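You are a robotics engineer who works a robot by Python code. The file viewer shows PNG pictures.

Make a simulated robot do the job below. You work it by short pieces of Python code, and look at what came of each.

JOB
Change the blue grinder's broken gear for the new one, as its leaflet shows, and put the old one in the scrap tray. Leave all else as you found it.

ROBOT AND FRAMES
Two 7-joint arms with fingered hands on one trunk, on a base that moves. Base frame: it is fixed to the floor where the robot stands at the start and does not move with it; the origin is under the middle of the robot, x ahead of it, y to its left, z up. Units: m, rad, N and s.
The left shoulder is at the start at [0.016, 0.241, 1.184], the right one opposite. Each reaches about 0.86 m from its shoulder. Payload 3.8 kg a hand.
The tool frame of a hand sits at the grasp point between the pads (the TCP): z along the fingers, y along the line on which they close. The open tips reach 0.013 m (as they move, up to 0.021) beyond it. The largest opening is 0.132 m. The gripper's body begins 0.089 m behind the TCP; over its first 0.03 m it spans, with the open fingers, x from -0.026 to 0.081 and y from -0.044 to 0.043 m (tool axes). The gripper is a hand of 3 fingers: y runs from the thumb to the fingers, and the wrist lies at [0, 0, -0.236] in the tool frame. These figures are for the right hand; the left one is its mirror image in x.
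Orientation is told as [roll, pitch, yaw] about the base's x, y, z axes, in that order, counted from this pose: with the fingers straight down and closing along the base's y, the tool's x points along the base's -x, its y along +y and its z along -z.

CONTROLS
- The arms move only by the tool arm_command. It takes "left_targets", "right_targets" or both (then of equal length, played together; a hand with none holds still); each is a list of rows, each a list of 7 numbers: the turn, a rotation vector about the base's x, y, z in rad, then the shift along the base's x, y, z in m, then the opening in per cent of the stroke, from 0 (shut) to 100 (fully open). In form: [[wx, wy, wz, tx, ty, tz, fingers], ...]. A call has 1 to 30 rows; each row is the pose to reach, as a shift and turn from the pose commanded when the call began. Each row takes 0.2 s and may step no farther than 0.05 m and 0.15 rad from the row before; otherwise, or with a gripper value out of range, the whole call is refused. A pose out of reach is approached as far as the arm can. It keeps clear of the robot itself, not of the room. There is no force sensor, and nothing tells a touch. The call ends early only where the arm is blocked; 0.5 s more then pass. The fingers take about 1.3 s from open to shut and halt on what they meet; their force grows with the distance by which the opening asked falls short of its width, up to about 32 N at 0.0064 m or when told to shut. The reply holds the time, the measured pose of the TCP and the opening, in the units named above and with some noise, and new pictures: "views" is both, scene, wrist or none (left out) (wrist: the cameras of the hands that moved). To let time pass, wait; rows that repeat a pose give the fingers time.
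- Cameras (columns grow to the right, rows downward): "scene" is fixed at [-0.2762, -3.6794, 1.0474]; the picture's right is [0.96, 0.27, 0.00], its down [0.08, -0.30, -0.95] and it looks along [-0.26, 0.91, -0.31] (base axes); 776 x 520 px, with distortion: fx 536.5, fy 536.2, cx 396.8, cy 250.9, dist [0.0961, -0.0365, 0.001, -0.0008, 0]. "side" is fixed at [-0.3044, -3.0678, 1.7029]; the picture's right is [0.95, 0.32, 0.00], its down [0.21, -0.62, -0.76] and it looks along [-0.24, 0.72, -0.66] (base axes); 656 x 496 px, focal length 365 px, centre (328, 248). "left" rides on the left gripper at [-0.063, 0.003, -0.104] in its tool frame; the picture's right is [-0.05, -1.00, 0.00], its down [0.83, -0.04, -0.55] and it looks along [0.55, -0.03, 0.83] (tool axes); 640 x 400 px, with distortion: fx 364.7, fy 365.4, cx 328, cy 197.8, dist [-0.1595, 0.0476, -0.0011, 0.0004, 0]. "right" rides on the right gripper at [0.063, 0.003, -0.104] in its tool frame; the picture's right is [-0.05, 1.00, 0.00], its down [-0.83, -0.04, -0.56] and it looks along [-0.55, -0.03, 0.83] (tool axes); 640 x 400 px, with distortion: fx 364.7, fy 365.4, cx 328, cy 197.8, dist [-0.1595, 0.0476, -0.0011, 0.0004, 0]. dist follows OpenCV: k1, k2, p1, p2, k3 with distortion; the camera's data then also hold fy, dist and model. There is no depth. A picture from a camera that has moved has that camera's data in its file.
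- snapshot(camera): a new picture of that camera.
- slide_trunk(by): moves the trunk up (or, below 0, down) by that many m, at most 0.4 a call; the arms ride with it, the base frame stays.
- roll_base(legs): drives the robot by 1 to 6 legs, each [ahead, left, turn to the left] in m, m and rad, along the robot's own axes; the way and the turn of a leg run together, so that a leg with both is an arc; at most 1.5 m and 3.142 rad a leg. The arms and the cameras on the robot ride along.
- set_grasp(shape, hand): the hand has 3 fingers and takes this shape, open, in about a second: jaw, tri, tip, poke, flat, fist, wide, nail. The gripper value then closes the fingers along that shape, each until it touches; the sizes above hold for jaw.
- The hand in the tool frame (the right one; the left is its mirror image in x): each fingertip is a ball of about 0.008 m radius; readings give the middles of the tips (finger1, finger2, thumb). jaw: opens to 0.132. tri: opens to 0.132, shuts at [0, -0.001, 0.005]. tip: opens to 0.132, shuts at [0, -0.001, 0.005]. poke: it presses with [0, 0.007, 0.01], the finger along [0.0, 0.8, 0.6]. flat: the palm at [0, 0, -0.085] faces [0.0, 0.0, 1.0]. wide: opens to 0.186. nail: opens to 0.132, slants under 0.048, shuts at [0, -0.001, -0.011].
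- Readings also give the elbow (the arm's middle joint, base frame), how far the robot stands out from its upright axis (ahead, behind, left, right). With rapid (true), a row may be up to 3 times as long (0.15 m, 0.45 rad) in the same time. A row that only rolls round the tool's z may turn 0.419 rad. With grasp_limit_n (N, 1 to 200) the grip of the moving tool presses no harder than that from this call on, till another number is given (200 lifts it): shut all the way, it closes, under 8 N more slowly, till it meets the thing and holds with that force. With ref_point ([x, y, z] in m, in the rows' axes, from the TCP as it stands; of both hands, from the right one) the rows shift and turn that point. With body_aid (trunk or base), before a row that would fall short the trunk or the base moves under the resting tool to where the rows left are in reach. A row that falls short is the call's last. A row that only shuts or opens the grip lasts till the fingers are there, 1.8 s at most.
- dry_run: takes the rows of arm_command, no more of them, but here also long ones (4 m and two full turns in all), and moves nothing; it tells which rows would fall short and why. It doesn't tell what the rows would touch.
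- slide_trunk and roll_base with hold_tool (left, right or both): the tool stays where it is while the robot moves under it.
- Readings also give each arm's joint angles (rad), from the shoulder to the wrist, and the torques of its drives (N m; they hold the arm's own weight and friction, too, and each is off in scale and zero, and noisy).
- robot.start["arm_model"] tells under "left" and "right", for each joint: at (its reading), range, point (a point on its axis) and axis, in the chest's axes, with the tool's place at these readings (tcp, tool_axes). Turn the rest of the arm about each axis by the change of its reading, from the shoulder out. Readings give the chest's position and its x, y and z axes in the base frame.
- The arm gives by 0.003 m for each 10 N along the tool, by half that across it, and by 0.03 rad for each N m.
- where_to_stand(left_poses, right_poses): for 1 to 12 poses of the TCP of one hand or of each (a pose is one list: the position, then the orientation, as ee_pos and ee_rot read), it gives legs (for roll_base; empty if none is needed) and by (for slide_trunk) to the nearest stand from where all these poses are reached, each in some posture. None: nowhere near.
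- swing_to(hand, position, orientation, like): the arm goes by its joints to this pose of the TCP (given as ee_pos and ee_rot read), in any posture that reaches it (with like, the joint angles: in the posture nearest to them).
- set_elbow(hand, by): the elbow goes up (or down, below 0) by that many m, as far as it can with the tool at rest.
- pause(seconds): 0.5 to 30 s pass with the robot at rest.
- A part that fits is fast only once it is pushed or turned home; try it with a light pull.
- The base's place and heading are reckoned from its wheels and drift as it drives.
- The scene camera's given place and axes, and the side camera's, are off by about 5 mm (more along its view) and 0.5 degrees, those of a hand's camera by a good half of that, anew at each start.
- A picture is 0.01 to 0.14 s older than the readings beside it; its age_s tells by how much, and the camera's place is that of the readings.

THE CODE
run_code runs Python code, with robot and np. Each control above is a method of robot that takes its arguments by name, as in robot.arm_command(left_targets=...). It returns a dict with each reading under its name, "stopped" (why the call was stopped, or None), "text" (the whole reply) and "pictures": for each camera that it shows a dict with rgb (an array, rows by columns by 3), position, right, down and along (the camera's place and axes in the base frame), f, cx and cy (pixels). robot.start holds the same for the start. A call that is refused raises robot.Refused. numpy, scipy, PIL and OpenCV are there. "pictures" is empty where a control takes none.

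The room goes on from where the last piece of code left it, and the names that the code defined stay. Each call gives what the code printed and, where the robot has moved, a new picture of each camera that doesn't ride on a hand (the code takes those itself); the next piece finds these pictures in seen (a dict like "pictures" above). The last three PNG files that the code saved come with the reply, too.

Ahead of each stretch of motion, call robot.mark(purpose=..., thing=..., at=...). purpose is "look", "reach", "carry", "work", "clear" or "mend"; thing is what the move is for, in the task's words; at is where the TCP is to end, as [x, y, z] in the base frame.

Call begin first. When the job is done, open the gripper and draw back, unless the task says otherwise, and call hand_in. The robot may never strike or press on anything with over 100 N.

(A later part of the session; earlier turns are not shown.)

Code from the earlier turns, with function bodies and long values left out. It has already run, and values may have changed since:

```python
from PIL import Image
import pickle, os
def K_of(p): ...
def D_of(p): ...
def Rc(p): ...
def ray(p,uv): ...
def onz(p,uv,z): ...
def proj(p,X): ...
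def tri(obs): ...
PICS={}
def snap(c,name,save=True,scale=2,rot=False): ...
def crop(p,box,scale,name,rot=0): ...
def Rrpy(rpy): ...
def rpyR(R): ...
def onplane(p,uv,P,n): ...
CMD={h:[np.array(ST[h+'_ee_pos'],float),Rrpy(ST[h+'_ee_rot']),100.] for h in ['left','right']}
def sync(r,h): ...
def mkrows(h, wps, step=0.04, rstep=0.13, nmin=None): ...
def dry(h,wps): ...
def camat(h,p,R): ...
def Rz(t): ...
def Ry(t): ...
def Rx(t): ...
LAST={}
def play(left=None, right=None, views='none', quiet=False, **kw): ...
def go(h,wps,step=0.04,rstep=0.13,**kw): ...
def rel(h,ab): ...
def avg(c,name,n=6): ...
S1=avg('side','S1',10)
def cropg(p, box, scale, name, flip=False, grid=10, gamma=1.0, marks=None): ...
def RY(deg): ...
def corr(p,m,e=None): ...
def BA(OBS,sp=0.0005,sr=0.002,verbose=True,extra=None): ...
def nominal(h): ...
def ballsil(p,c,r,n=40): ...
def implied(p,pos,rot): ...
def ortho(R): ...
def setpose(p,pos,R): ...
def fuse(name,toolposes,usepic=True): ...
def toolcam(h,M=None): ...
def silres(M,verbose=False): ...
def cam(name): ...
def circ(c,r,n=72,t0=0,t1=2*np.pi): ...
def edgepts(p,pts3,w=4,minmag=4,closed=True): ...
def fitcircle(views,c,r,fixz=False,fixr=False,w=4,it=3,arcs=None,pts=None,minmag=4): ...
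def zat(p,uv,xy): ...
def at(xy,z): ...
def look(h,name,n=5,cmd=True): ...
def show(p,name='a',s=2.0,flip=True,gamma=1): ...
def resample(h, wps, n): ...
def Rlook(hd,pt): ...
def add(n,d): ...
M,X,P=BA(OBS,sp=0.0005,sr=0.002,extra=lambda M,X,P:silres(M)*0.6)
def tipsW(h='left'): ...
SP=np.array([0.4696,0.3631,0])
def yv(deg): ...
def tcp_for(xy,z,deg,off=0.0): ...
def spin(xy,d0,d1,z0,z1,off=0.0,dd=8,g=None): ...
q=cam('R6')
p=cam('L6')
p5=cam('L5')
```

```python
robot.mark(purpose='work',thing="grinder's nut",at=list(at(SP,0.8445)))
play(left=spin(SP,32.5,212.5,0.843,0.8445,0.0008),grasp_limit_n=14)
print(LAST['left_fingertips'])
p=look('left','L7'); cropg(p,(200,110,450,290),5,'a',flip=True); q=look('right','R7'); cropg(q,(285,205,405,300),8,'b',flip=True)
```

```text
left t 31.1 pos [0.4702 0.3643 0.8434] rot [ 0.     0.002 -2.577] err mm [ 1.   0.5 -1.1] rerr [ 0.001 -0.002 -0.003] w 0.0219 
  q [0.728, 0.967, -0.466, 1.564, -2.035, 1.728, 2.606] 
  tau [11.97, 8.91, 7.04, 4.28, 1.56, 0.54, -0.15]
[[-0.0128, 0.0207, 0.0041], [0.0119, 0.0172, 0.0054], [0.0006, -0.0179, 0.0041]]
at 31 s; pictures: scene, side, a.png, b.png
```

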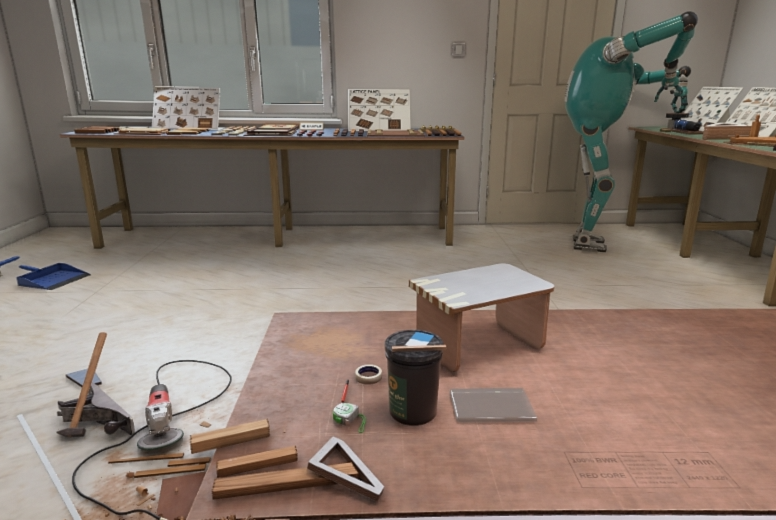

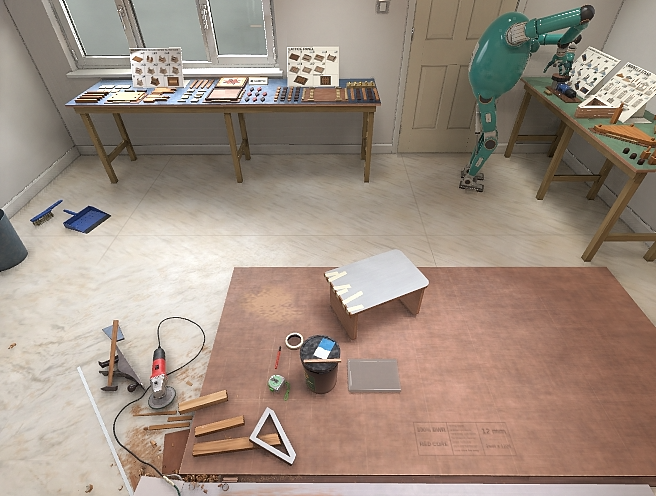

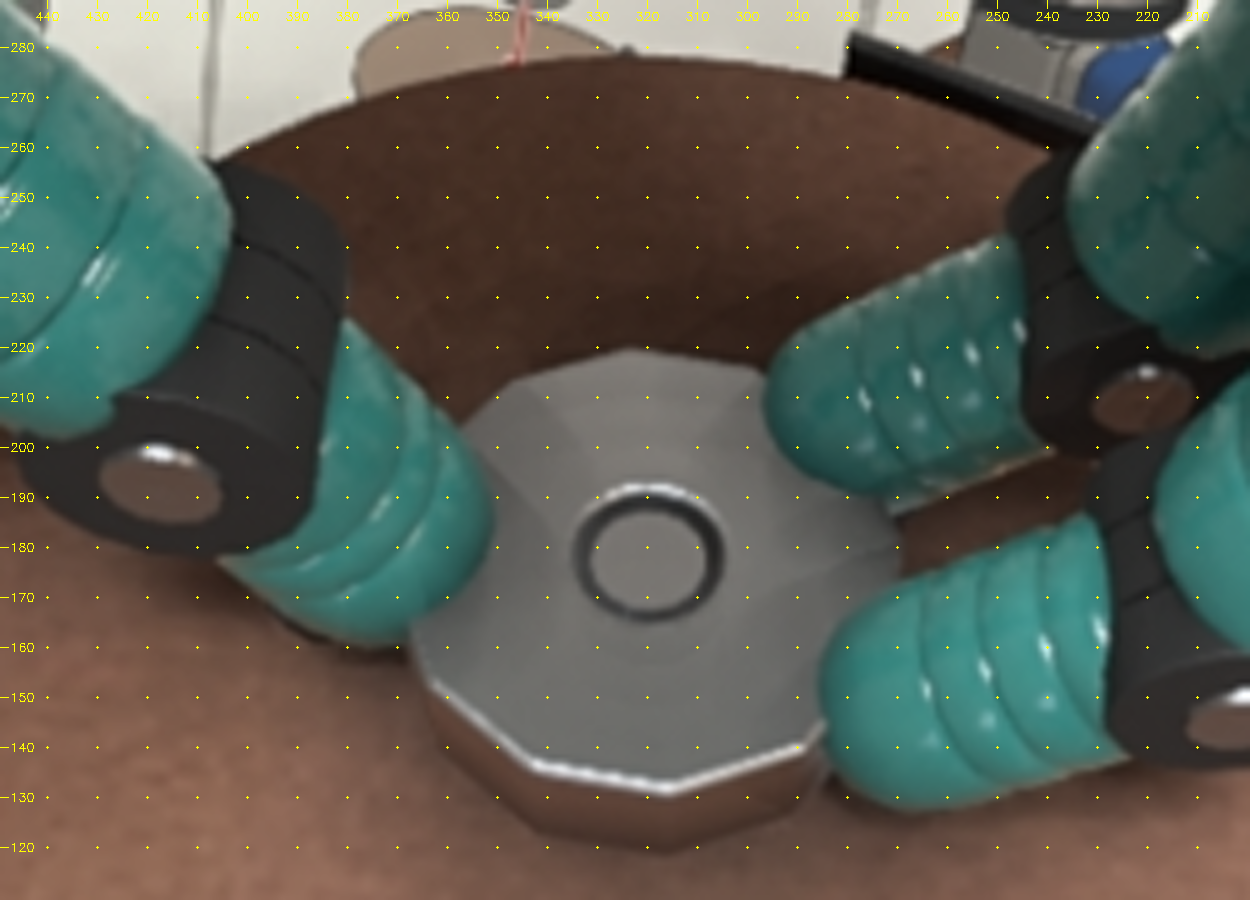

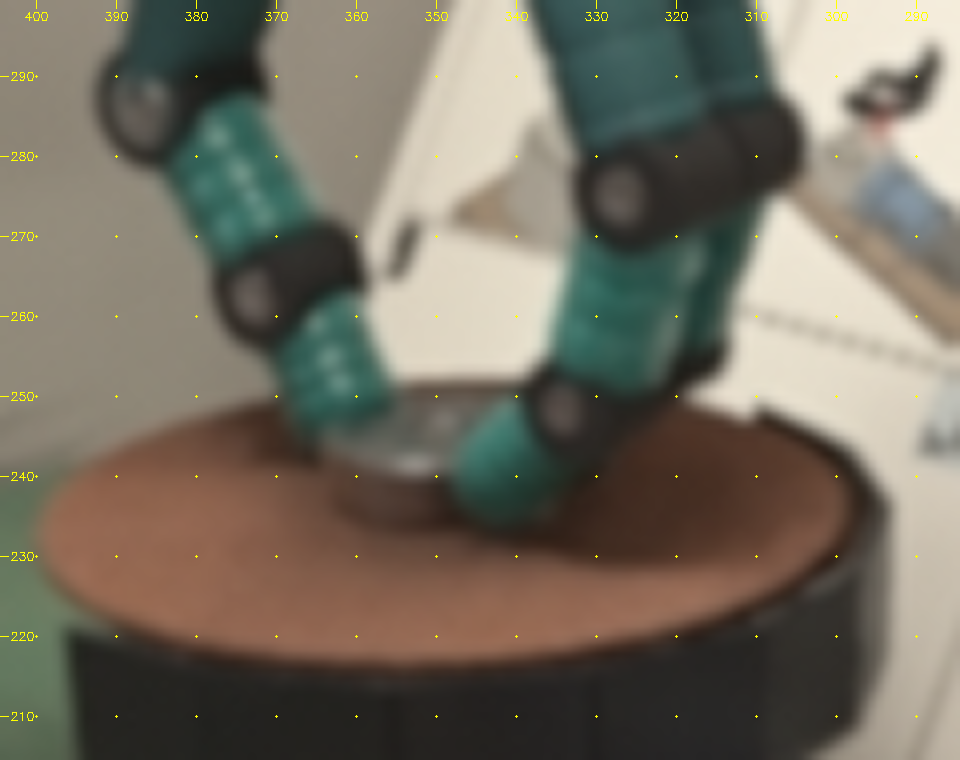

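```python
def stroke_rows(xy,dcur,d0,d1,zcur,z0,z1,gopen,dd_back=23,dd=15,off=0.0):
    ab=[(tcp_for(xy,zcur,dcur,off),RY(dcur),gopen)]
    ab+=spin(xy,dcur,d0,zcur,z0,off,dd_back,gopen)
    return ab
robot.mark(purpose='reach',thing="grinder's nut",at=list(at(SP,0.8428)))
go('left',[(None,None,36,1)],quiet=True)
try:
    play(left=spin(SP,212.5,-97,0.8445,0.8428,0.0008,23,36),quiet=True)
except robot.Refused as e:
    print('refused',e)
    play(left=[(at(SP,0.8428),RY(212.5),36)]+spin(SP,212.5,-97,0.8428,0.8428,0.0,23,36),quiet=True)
go('left',[(None,None,0,1)],grasp_limit_n=12)
print(LAST['left_fingertips'])
p=look('left','L8'); cropg(p,(200,110,450,290),4,'a',flip=True)
```

```text
left t 36.9 pos [0.4682 0.3642 0.8432] rot [ 0.003  0.001 -1.691] err mm [-0.6  1.   0.4] rerr [ 0.001 -0.003  0.002] w 0.028 
  q [0.956, 1.189, -0.935, 1.588, -1.759, 1.436, -2.688] 
  tau [11.65, 10.05, 8.18, 1.11, 0.04, -0.05, -0.17]
[[-0.0114, 0.0219, 0.0045], [0.012, 0.0222, 0.0048], [0.0007, -0.024, 0.0042]]
at 37 s; pictures: scene, side, a.png
```

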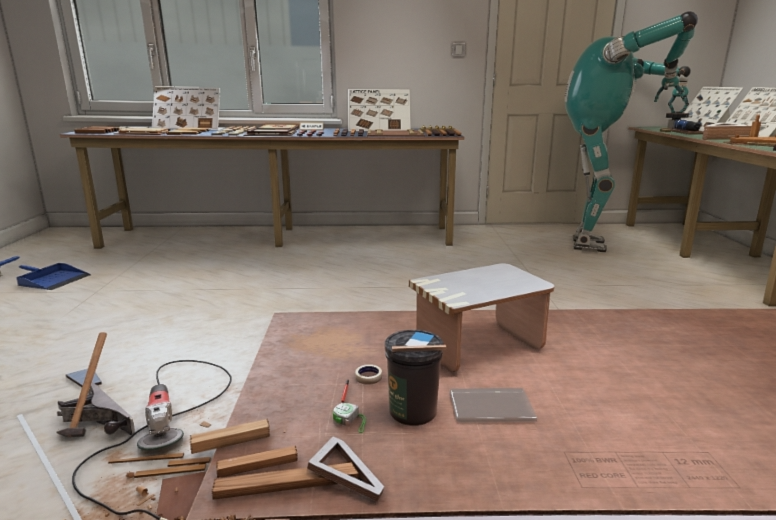

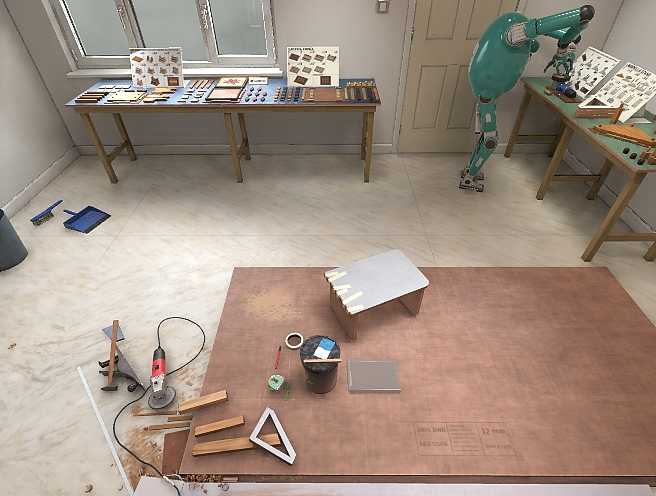

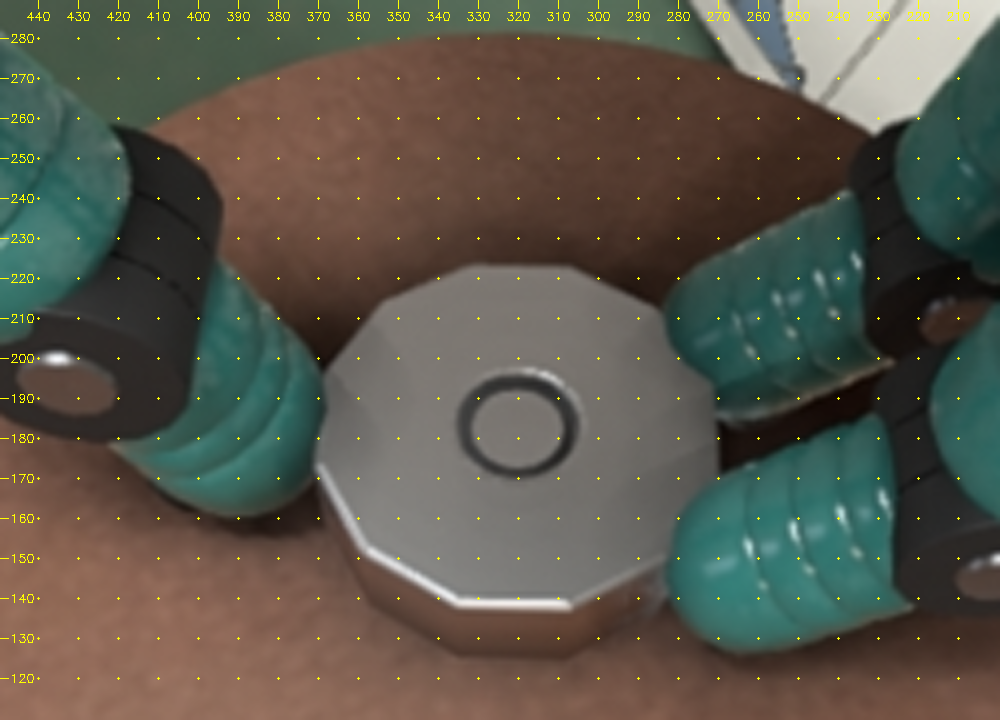

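```python
def strip(names,box,scale,name,flip=True,gamma=1):
    ims=[]
    for n in names:
        cropg(PICS[n],box,scale,'_t',flip=flip,gamma=gamma); ims.append(np.array(Image.open('_t.png')))
    os.remove('_t.png'); Image.fromarray(np.hstack(ims)).save(name+'.png')
q=look('right','R8')
strip(['L5','L7','L8'],(297,158,343,204),10,'a'); strip(['R4','R7','R8'],(325,222,375,260),10,'b')
```

```text
at 37 s; pictures: a.png, b.png
```

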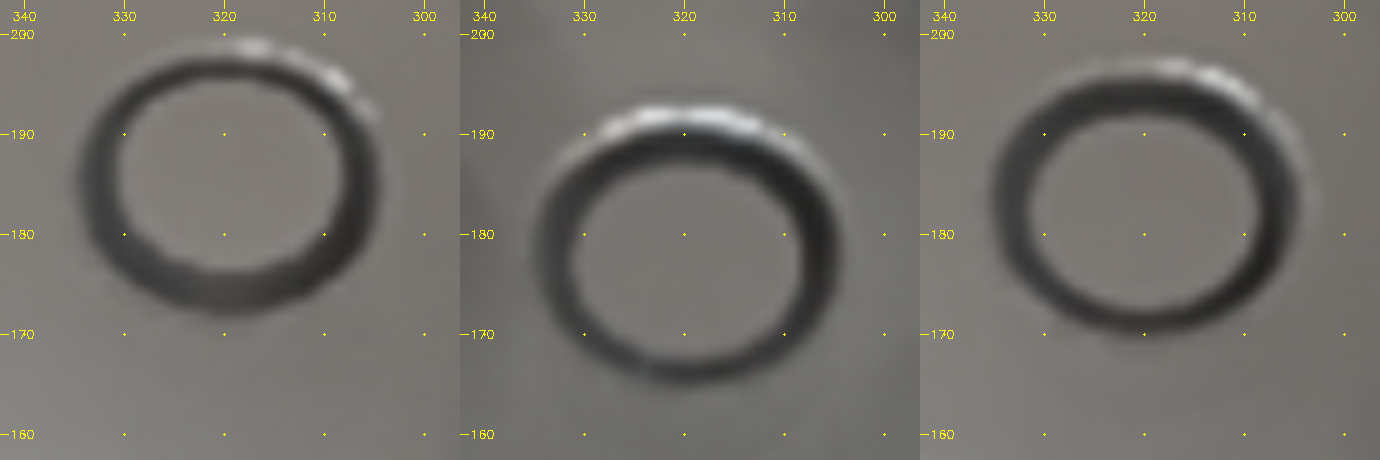

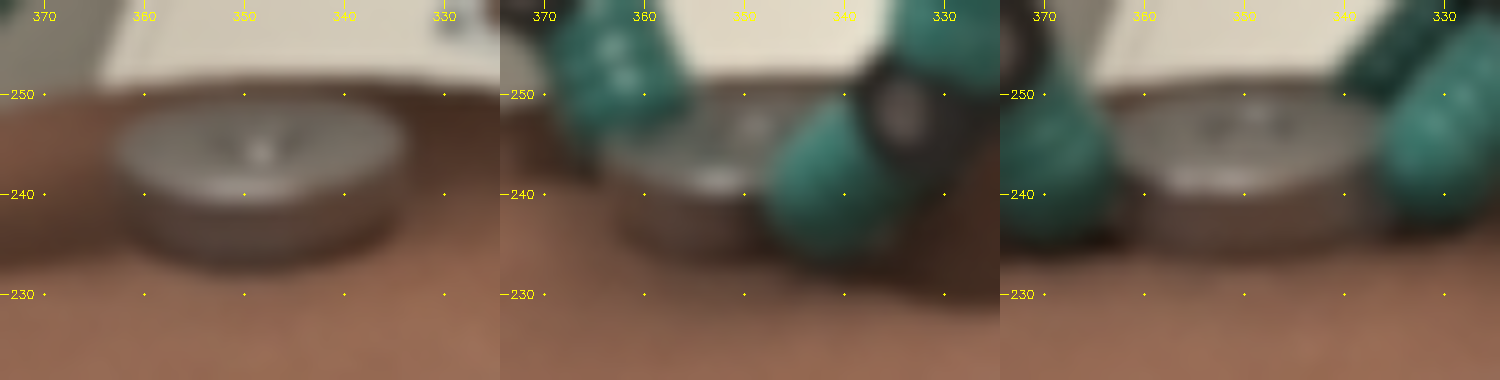

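```python
robot.mark(purpose='work',thing="grinder's nut",at=list(at(SP,0.8452)))
play(left=spin(SP,-97,218,0.8428,0.8452,0.0008,15))
print(LAST['left_fingertips'])
p=look('left','L9'); cropg(p,(200,110,450,290),4,'a',flip=True);q=look('right','R9')
strip(['R4','R8','R9'],(325,222,375,260),10,'b')
```

```text
left t 41.5 pos [0.4702 0.3651 0.8452] rot [-0.002  0.001 -2.477] err mm [1.1 1.4 0. ] rerr [0.002 0.    0.001] w 0.027 
  q [0.717, 0.96, -0.447, 1.574, -2.044, 1.742, 2.704] 
  tau [12.1, 11.06, 7.83, 3.6, 0.36, 0.39, -0.16]
[[-0.0123, 0.0212, 0.005], [0.0126, 0.022, 0.0044], [-0.0001, -0.0239, 0.0038]]
at 42 s; pictures: scene, side, a.png, b.png
```

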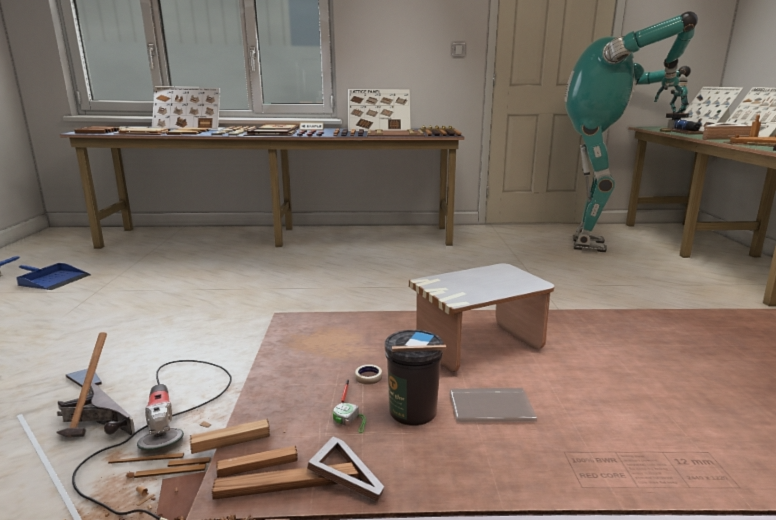

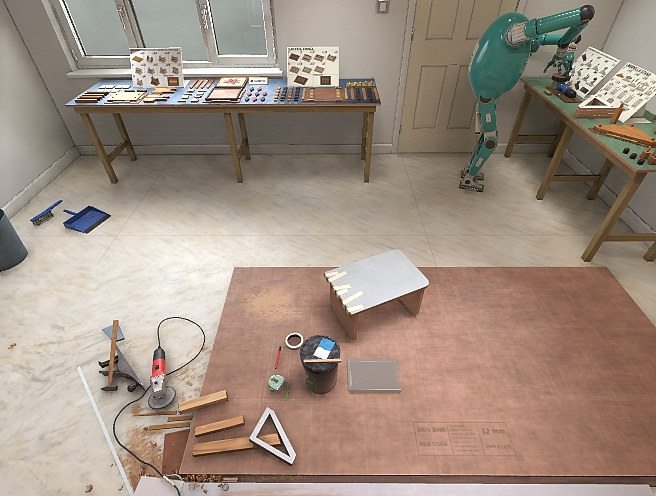

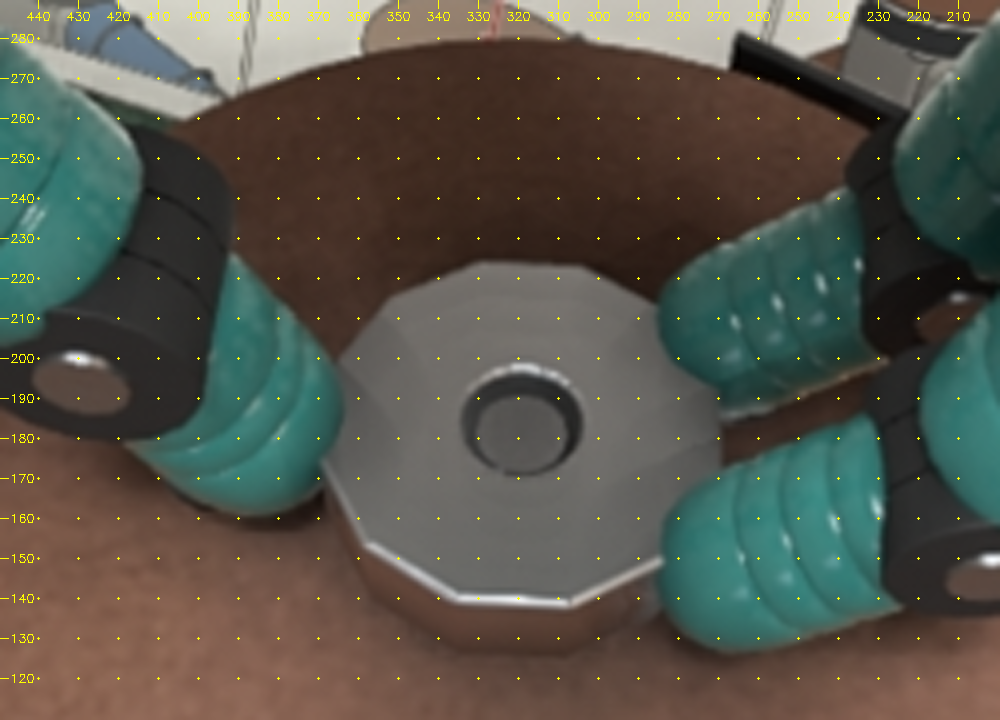

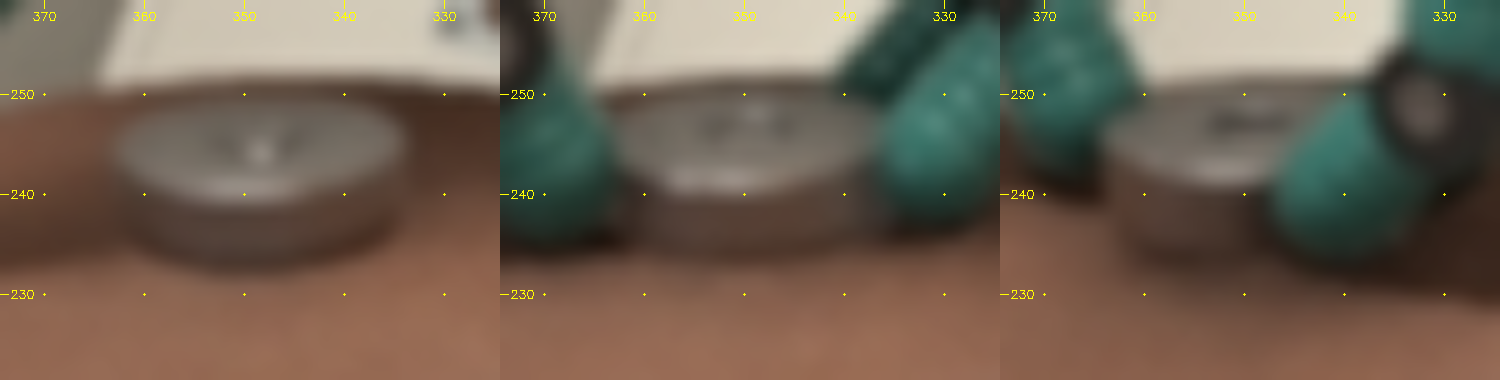

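```python
def intool(name,uv,ztool):
    tc=toolcam(name[0]); return onz(tc,uv,ztool)
print(intool('L5',(319.5,185),0.003),intool('L8',(320,183.3),0.0025),intool('L9',(319,184),0.003))
def spin2(xy,d0,d1,z0,z1,off=(0,0),dd=8,g=None):
    n=max(1,int(np.ceil(abs(d1-d0)/dd))); gg=CMD['left'][2] if g is None else g; out=[]
    for i in range(1,n+1):
        R=RY(d0+(d1-d0)*i/n); out.append((at(xy,z0+(z1-z0)*i/n)-R@np.array([off[0],off[1],0]),R,gg))
    return out
SP=np.array([0.4698,0.3634,0]); OFF=(-0.0004,0.0007)
def nutstroke(dcur,d0,d1,zg,dz,thing="grinder's nut",lim=12):
    zc=CMD['left'][0][2]
    robot.mark(purpose='reach',thing=thing,at=list(at(SP,zg)))
    go('left',[(None,None,36,1)],quiet=True)
    play(left=spin2(SP,dcur,d0,zc,zg,OFF,23,36),quiet=True)
    go('left',[(None,None,0,1)],grasp_limit_n=lim,quiet=True); print('grip',LAST['left_width'],LAST['left_ee_pos'],LAST['left_fingertips'])
    robot.mark(purpose='work',thing=thing,at=list(at(SP,zg+dz)))
    play(left=spin2(SP,d0,d1,zg,zg+dz,OFF,16)); print(LAST['left_fingertips'])
nutstroke(218,-82,225,0.8435,0.0026)
p=look('left','L10'); cropg(p,(200,110,450,290),4,'a',flip=True);q=look('right','R10')
strip(['R4','R9','R10'],(325,222,375,260),10,'b')
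```

```text
[0.0004 0.0016 0.003 ] [-0.0006  0.0014  0.0025] [-0.      0.0018  0.003 ]
grip 0.0288 [0.4683, 0.3643, 0.8448] [[-0.0117, 0.0229, 0.0053], [0.0125, 0.0225, 0.0052], [-0.0002, -0.0218, 0.0041]]
left t 52.2 pos [0.4691 0.3643 0.846 ] rot [ 0.001  0.001 -2.351] err mm [-0.5  0.1 -0.1] rerr [ 0.    -0.001  0.005] w 0.0269 
  q [0.716, 0.953, -0.442, 1.569, -2.051, 1.745, 2.824] 
  tau [12.81, 9.76, 8.28, 4.48, 0.77, 0.27, -0.14]
[[-0.0115, 0.0217, 0.0048], [0.0118, 0.0207, 0.0049], [0.0006, -0.0212, 0.0041]]
at 52 s; pictures: scene, side, a.png, b.png
```

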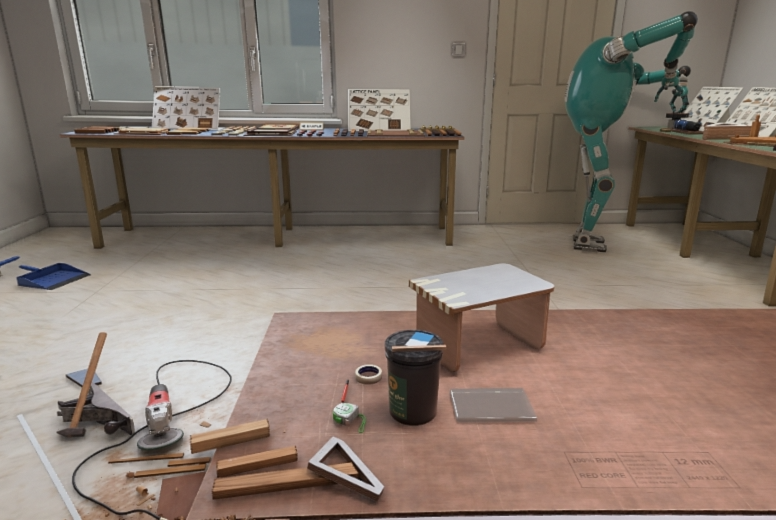

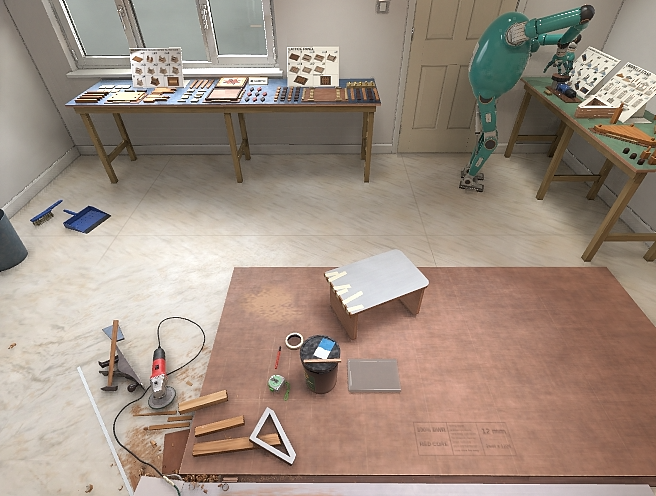

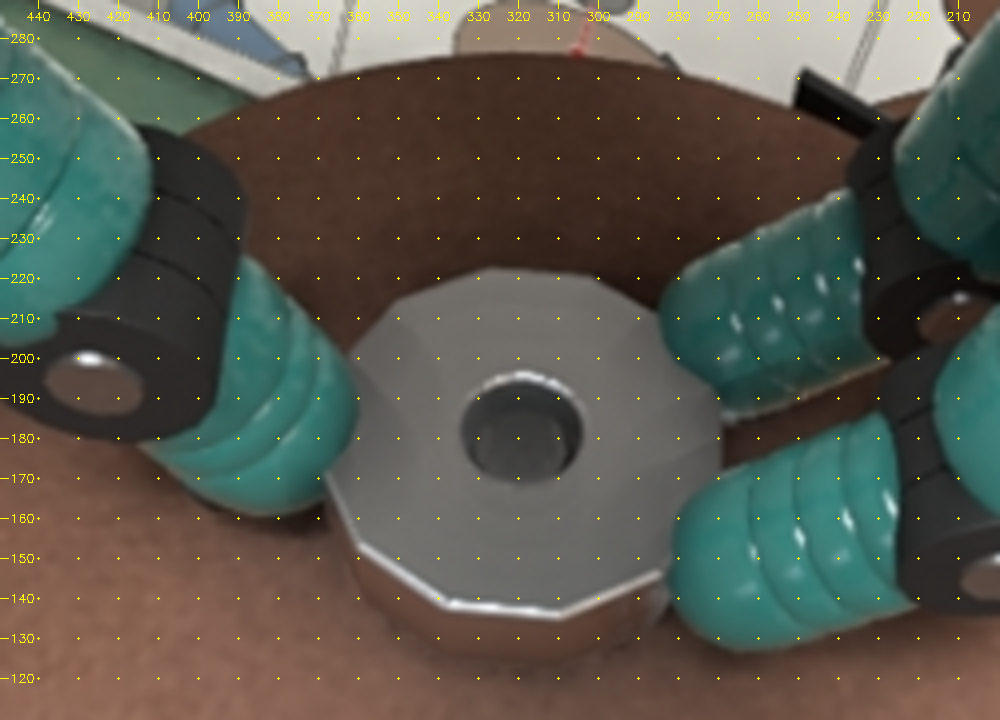

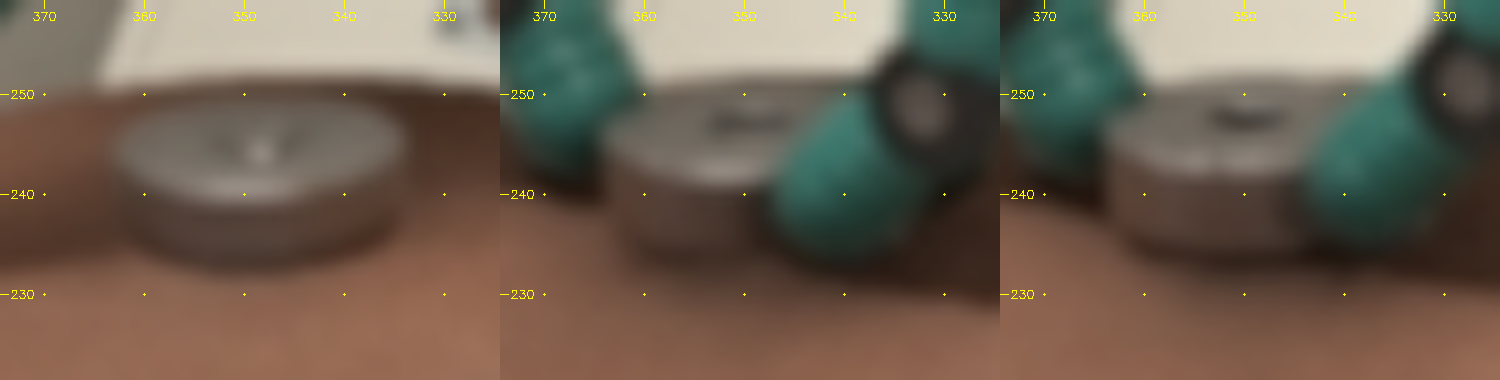

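```python
OFF=(-0.0002,0.0012)
nutstroke(225,-105,222,0.8445,0.0028)
p=look('left','L11'); cropg(p,(200,110,450,290),4,'a',flip=True);q=look('right','R11')
strip(['R4','R10','R11'],(325,222,375,260),10,'b')
```

```text
grip 0.0275 [0.4677, 0.3641, 0.8451] [[-0.0127, 0.0215, 0.0049], [0.0119, 0.0215, 0.0051], [-0.0003, -0.0217, 0.0041]]
left t 62.9 pos [0.4682 0.3652 0.8471] rot [-0.003 -0.004 -2.408] err mm [-0.9  0.8 -0.2] rerr [-0.     0.005  0.001] w 0.0275 
  q [0.726, 0.972, -0.461, 1.573, -2.025, 1.737, 2.779] 
  tau [12.76, 11.72, 9.34, 3.76, -0.27, -0.17, -0.16]
[[-0.0127, 0.0215, 0.0049], [0.0119, 0.0215, 0.0051], [-0.0003, -0.0217, 0.0041]]
at 63 s; pictures: scene, side, a.png, b.png
```

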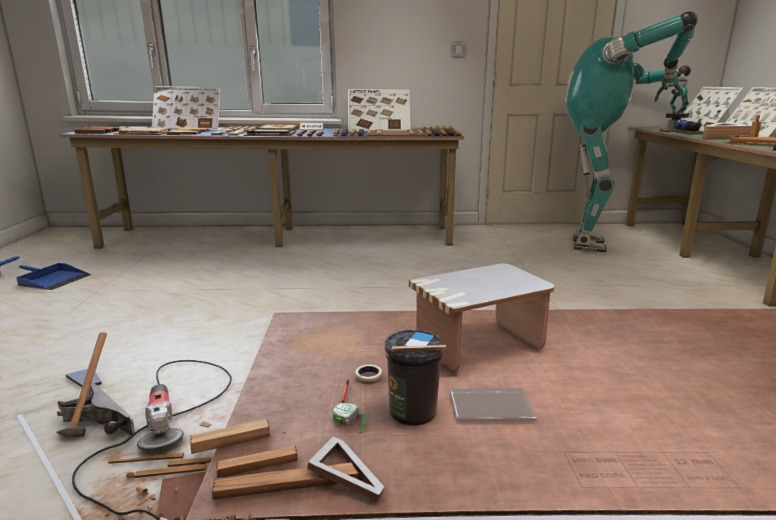

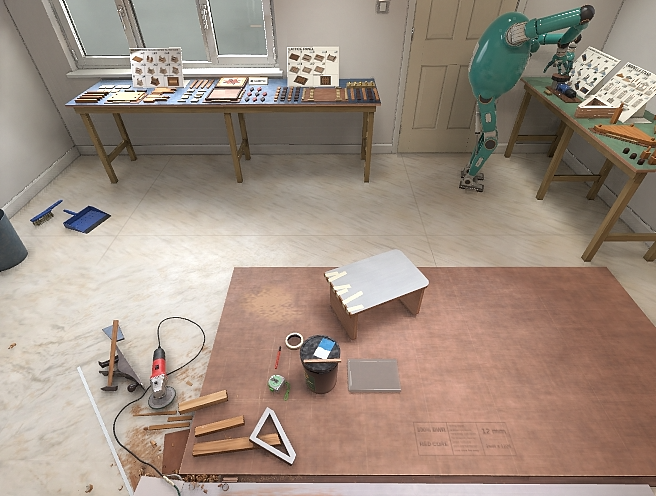

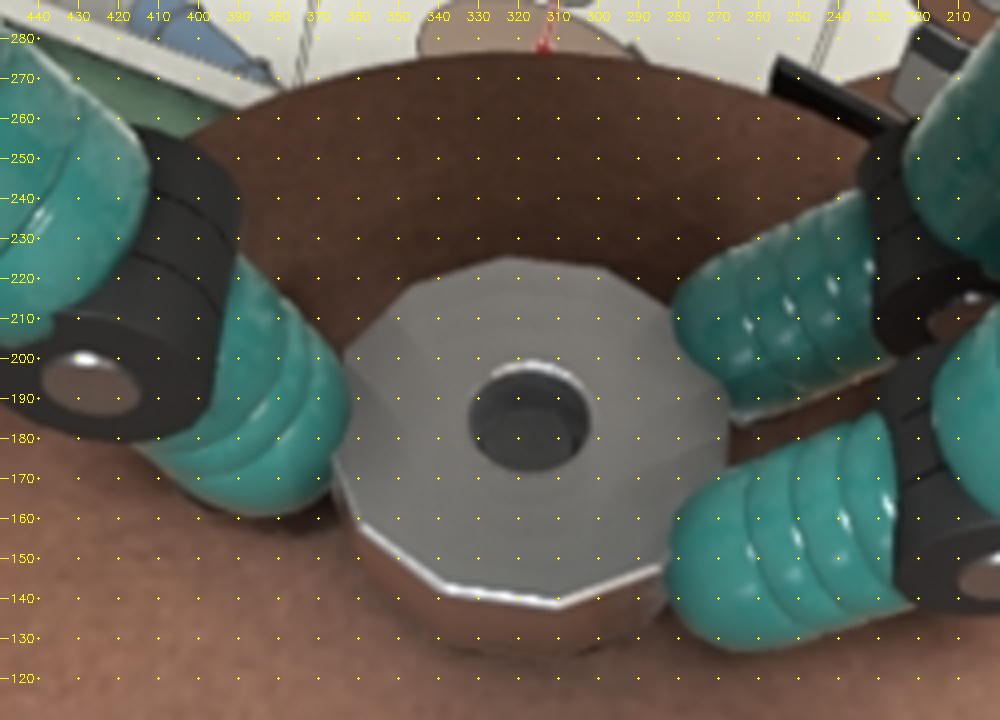

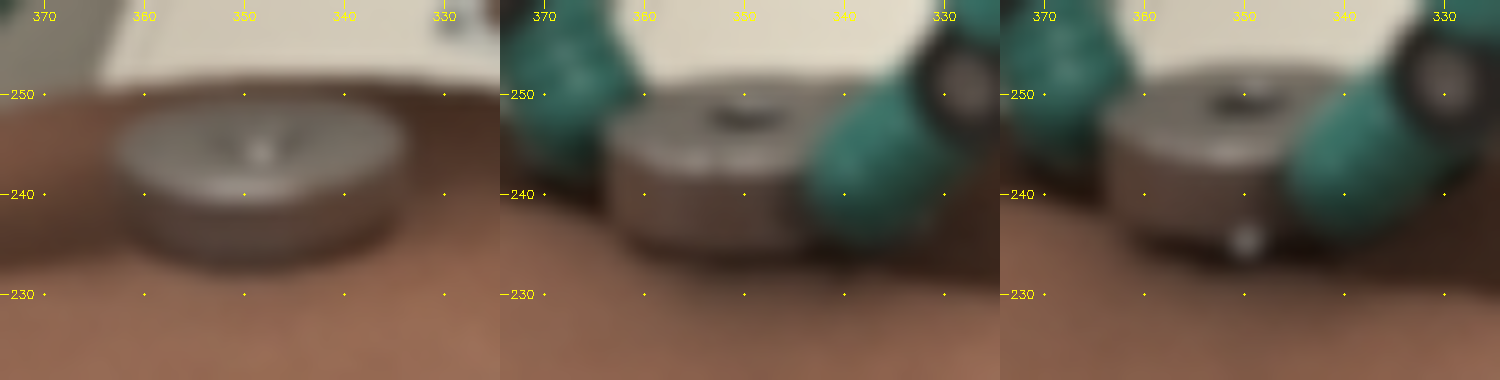

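```python
LOG=[]
_play=play
def play(*a_,**k):
    r=_play(*a_,**k); LOG.append({kk:v for kk,v in r.items() if kk not in('pictures','text')}|{'cmdL':[CMD['left'][0].copy(),CMD['left'][1].copy(),CMD['left'][2]],'cmdR':[CMD['right'][0].copy(),CMD['right'][1].copy(),CMD['right'][2]]}); return r
nutstroke(222,-104,222,0.846,0.003)
print([l['left_joint torques'] for l in LOG])
p=look('left','L12'); cropg(p,(200,110,450,290),4,'a',flip=True);q=look('right','R12')
strip(['R4','R11','R12'],(325,222,375,260),10,'b')
```

```text
grip 0.0286 [0.4674, 0.3629, 0.8473] [[-0.0115, 0.0213, 0.0045], [0.0119, 0.0224, 0.005], [0.0, -0.0219, 0.0037]]
left t 73.4 pos [0.4681 0.3657 0.8486] rot [ 0.001 -0.002 -2.403] err mm [-1.   1.3 -0.4] rerr [-0.002  0.001  0.006] w 0.0277 
  q [0.728, 0.974, -0.463, 1.571, -2.021, 1.737, 2.78] 
  tau [12.55, 11.02, 7.25, 3.31, 0.03, -0.07, -0.22]
[[-0.0115, 0.0213, 0.0045], [0.0117, 0.0205, 0.005], [0.0, -0.0219, 0.0037]]
[[11.31, 10.61, 7.65, 3.17, 0.07, -0.03, -0.16], [12.65, 10.74, 8.41, 0.92, 0.13, -0.06, -0.24], [12.27, 10.59, 9.37, 1.6, 0.05, -0.38, -0.14], [12.55, 11.02, 7.25, 3.31, 0.03, -0.07, -0.22]]
at 73 s; pictures: scene, side, a.png, b.png
```

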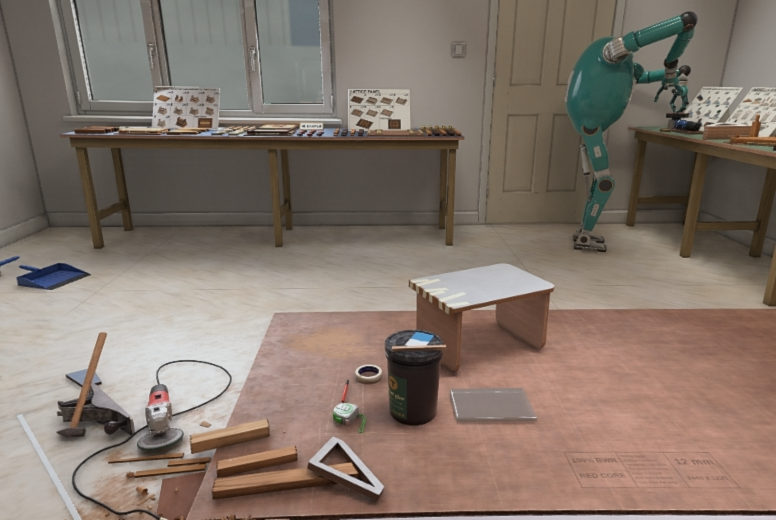

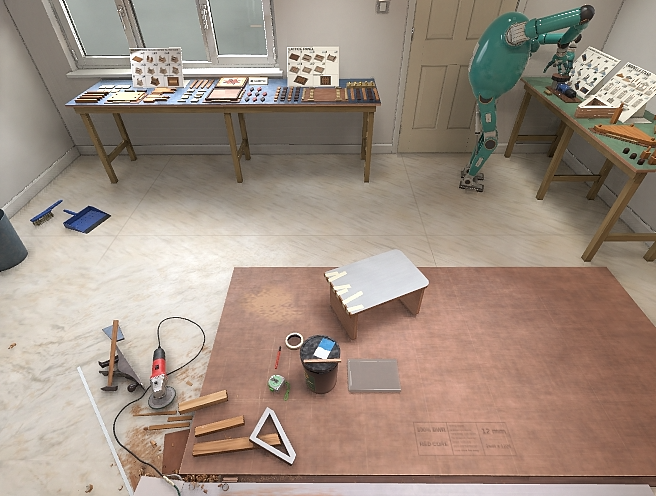

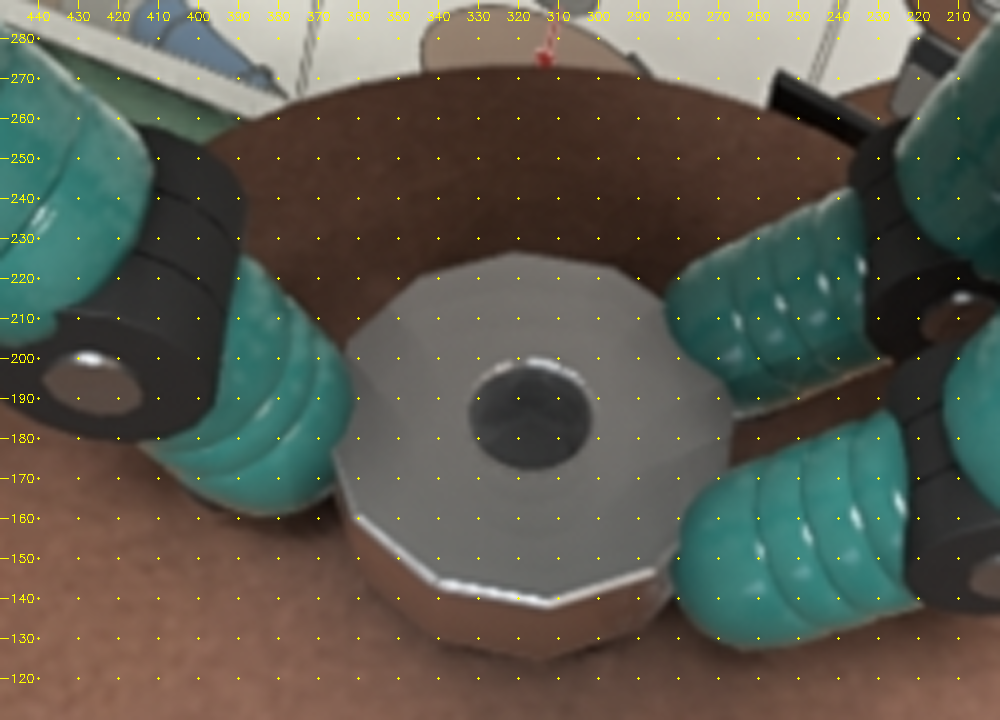

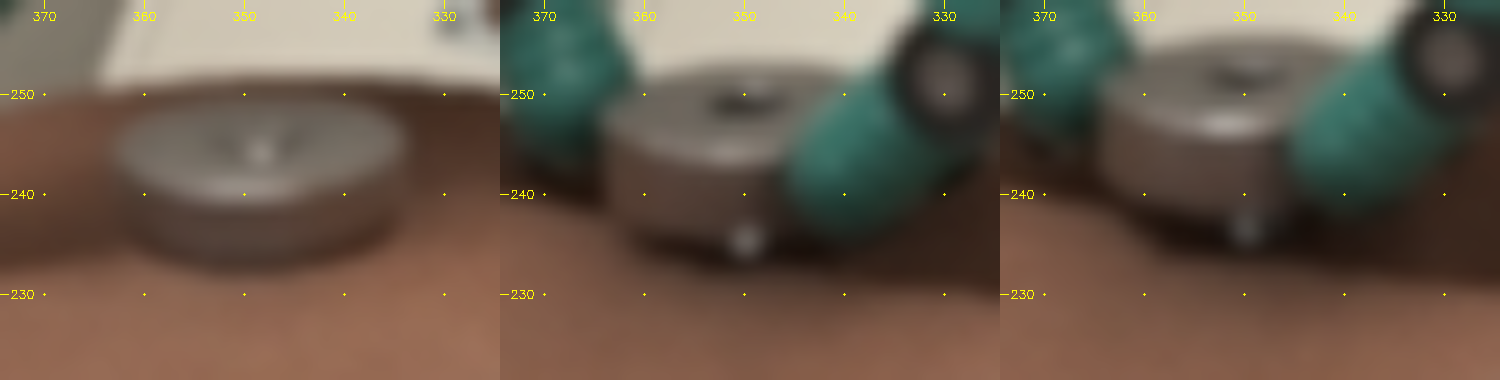

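```python
a=np.radians(17.75); F=np.array([np.cos(a),np.sin(a),0]); Lf=np.array([-np.sin(a),np.cos(a),0])
def B(f,l,z=0): return at(SP+f*F+l*Lf,z)
def toB(p): d=np.array(p)-SP; return np.array([d@F,d@Lf,p[2]])
l0=cam('L0')
for n,uv in dict(w1=(300,190),w2=(339,288)).items(): print(n,toB(onz(l0,uv,0)))
for n,uv in dict(w1=(399,153),w2=(500,154),w3=(100,155),back=(566,150),back2=(646,246)).items(): print(n,toB(onz(S1,uv,0)))
for n,uv in dict(corner=(160,219),edge=(639,111),end=(30,0)).items(): print(n,toB(onz(l0,uv,0.72)))
for k in ['boardFL','boardFR','boardBR','blockFR','blockBL','holeL','holeR','leafBR','leafBL','g1','g9','g5']: print(k,toB(X[k]))
print('elbow',toB(LAST['left_elbow']))
l3=cam('L3')
for n,uv in dict(fr1=(595,238),fr2=(660,238),fr3=(950,75)).items(): print(n,toB(onz(l3,(639.5-uv[0]/2.4,399.5-uv[1]/2.4),0.72)))
```

```text
w1 [-0.5801  0.3455  0.    ]
w2 [-1.0787  0.334   0.    ]
w1 [-1.0987  0.4192  0.    ]
w2 [-0.077   0.4086  0.    ]
w3 [-4.1245  0.341   0.    ]
back [ 0.6358  0.5065 -0.    ]
back2 [ 0.4754 -1.0195  0.    ]
corner [-0.1493  0.3272  0.72  ]
edge [-0.1501 -0.1831  0.72  ]
end [0.0852 0.3286 0.72  ]
boardFL [-0.0602  0.0536  0.7289]
boardFR [-0.0591 -0.2854  0.7304]
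boardBR [ 0.0602 -0.2853  0.7307]
blockFR [-0.1227 -0.1256  0.7357]
blockBL [-0.087  -0.0553  0.7371]
holeL [-0.1049 -0.0723  0.7364]
holeR [-0.1048 -0.1083  0.7364]
leafBR [ 0.1078 -0.205   0.725 ]
leafBL [0.1079 0.2154 0.7272]
g1 [-0.0688 -0.0006  0.8286]
g9 [ 0.0685 -0.0007  0.8279]
g5 [-0.0004 -0.0692  0.8269]
elbow [-0.2287  0.1879  1.0487]
fr1 [ 0.1138 -0.3417  0.72  ]
fr2 [ 0.0737 -0.3427  0.72  ]
fr3 [-0.126  -0.5426  0.72  ]
at 73 s; pictures: none, as the robot has not moved
```

```python
NUT=B(-0.015,0.14)
YD=107.75
robot.mark(purpose='carry',thing="grinder's nut",at=list(at(NUT,0.734)))
p0=CMD['left'][0]
go('left',[(p0+[0,0,0.006],None,0,1),(p0+[0,0,0.025],None,0,1),(B(-0.008,0.07,0.88),RY(170),0),(B(-0.015,0.135,0.84),RY(130),0),(at(NUT,0.765),RY(YD),0)],rstep=0.145)
print(toB(LAST['left_elbow']),LAST['left_fingertips'])
p=look('left','L13'); show(p,'a',gamma=0.8); q=look('right','R13'); show(q,'b')
```

```text
left t 77.3 pos [0.4148 0.4928 0.7635] rot [0.004 0.002 1.882] err mm [ 2.   0.6 -1.5] rerr [-0.003  0.003  0.001] w 0.0277 
  q [0.517, 1.201, -0.579, 1.426, -1.871, 1.353, 0.518] 
  tau [9.13, 15.12, 8.12, 1.98, -0.03, 0.1, -0.19]
[-0.2744  0.2573  1.0744] [[-0.0115, 0.0213, 0.0045], [0.0117, 0.0205, 0.005], [0.0004, -0.0214, 0.0041]]
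at 77 s; pictures: scene, side, a.png, b.png
```

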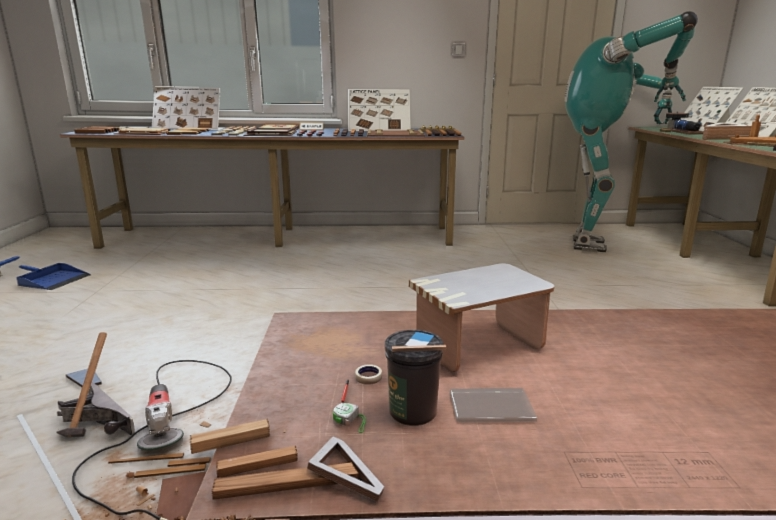

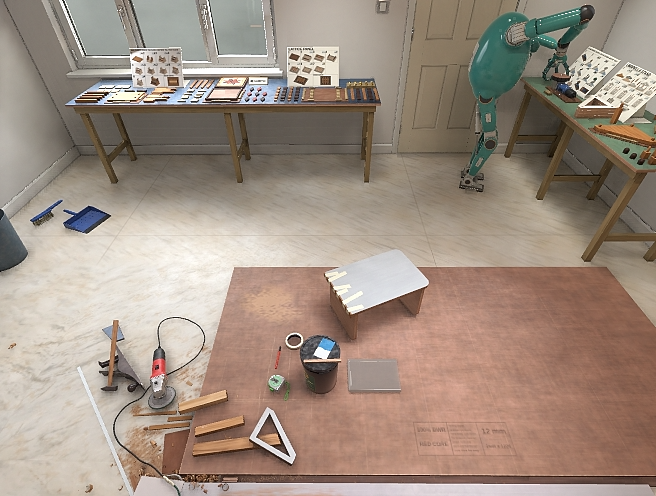

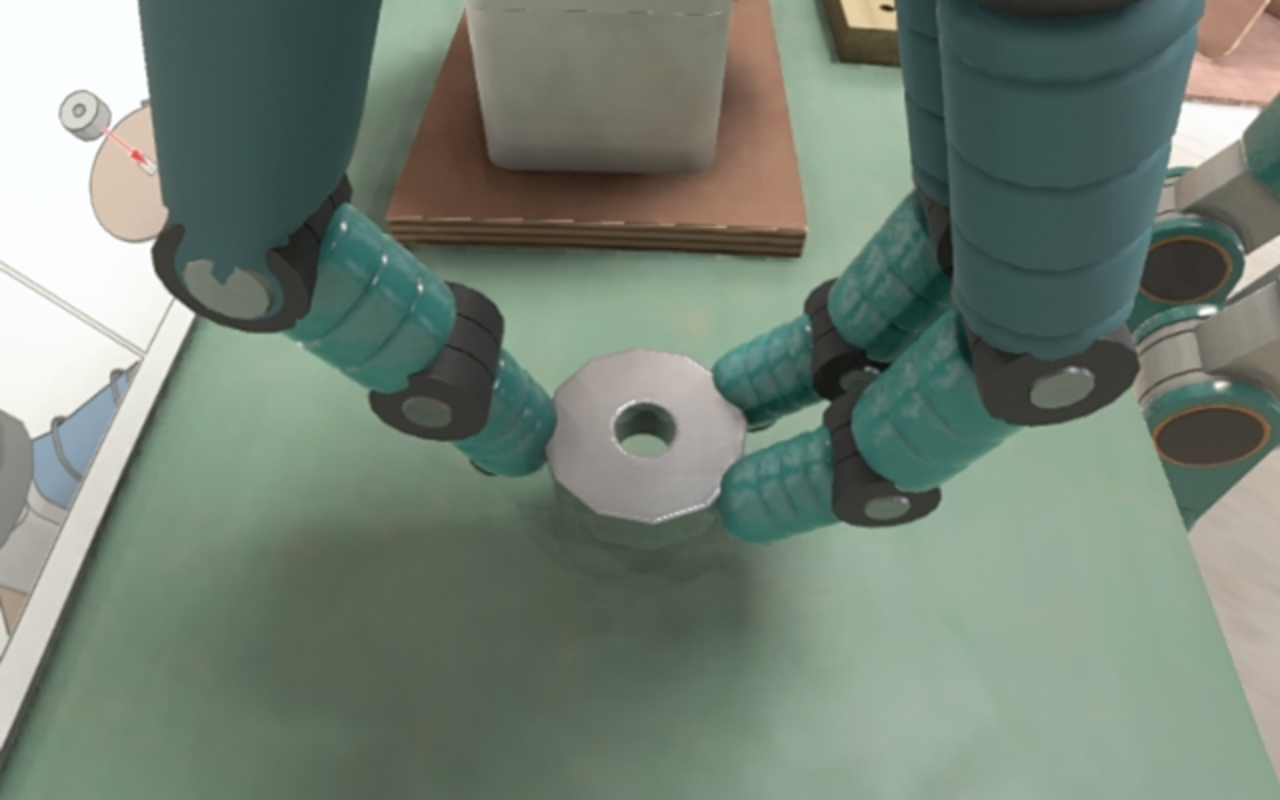

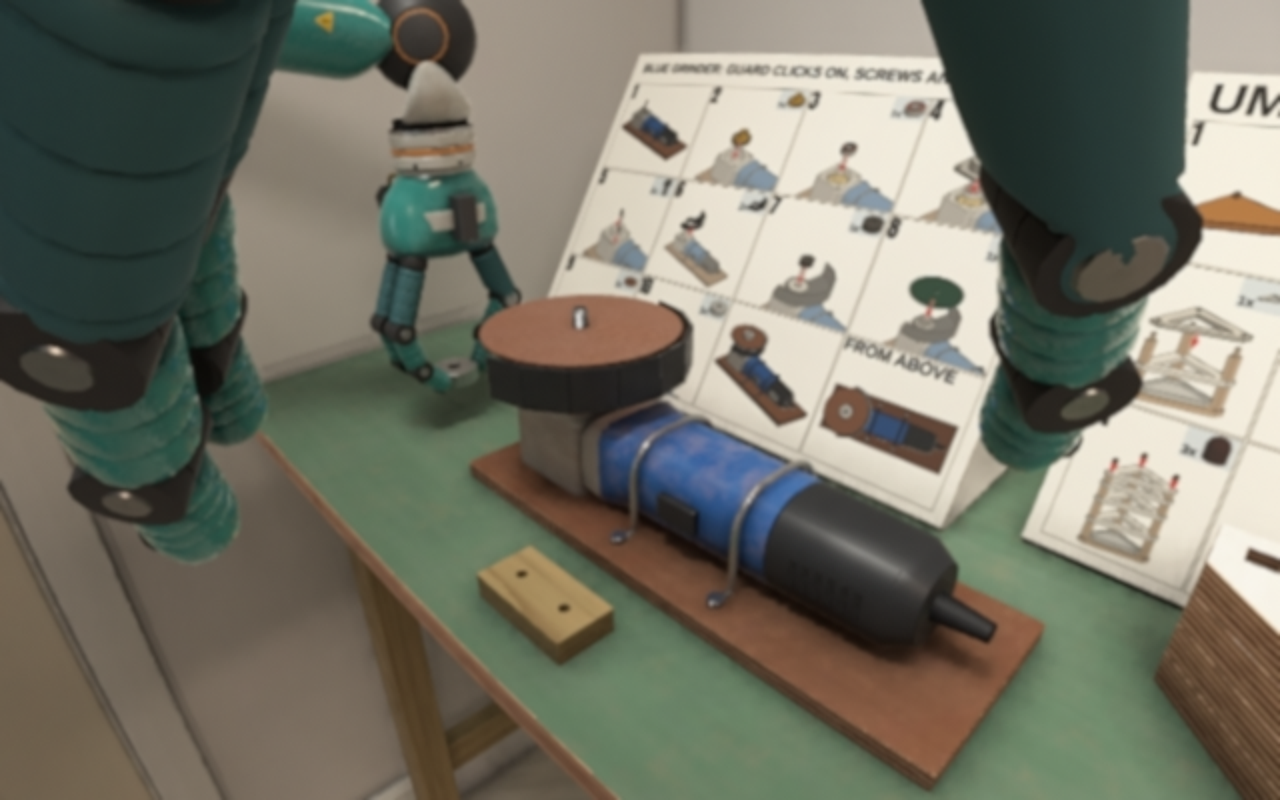

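```python
p=cam('L13')
def fl(u,v,s=2.0): return (639.5-(u+0.5)/s+0.5-0.5, 399.5-(v+0.5)/s+0.5-0.5)
def fl(u,v,s=2.0): return (639-((u+0.5)/s-0.5), 399-((v+0.5)/s-0.5))
cropg(p,(220,255,460,400),5,'a',flip=True,marks=[proj(p,[B(-0.06,0.054,0.73),B(-0.06,0.054,0.72),B(0.06,0.054,0.73),B(0.06,0.054,0.72)])])
print(zat(p,fl(806,229),B(-0.06,0.054)),zat(p,fl(801,255),B(-0.06,0.054)))
```

```text
[0.3964 0.3965 0.7329] [0.3959 0.3965 0.723 ]
at 77 s; pictures: a.png
```

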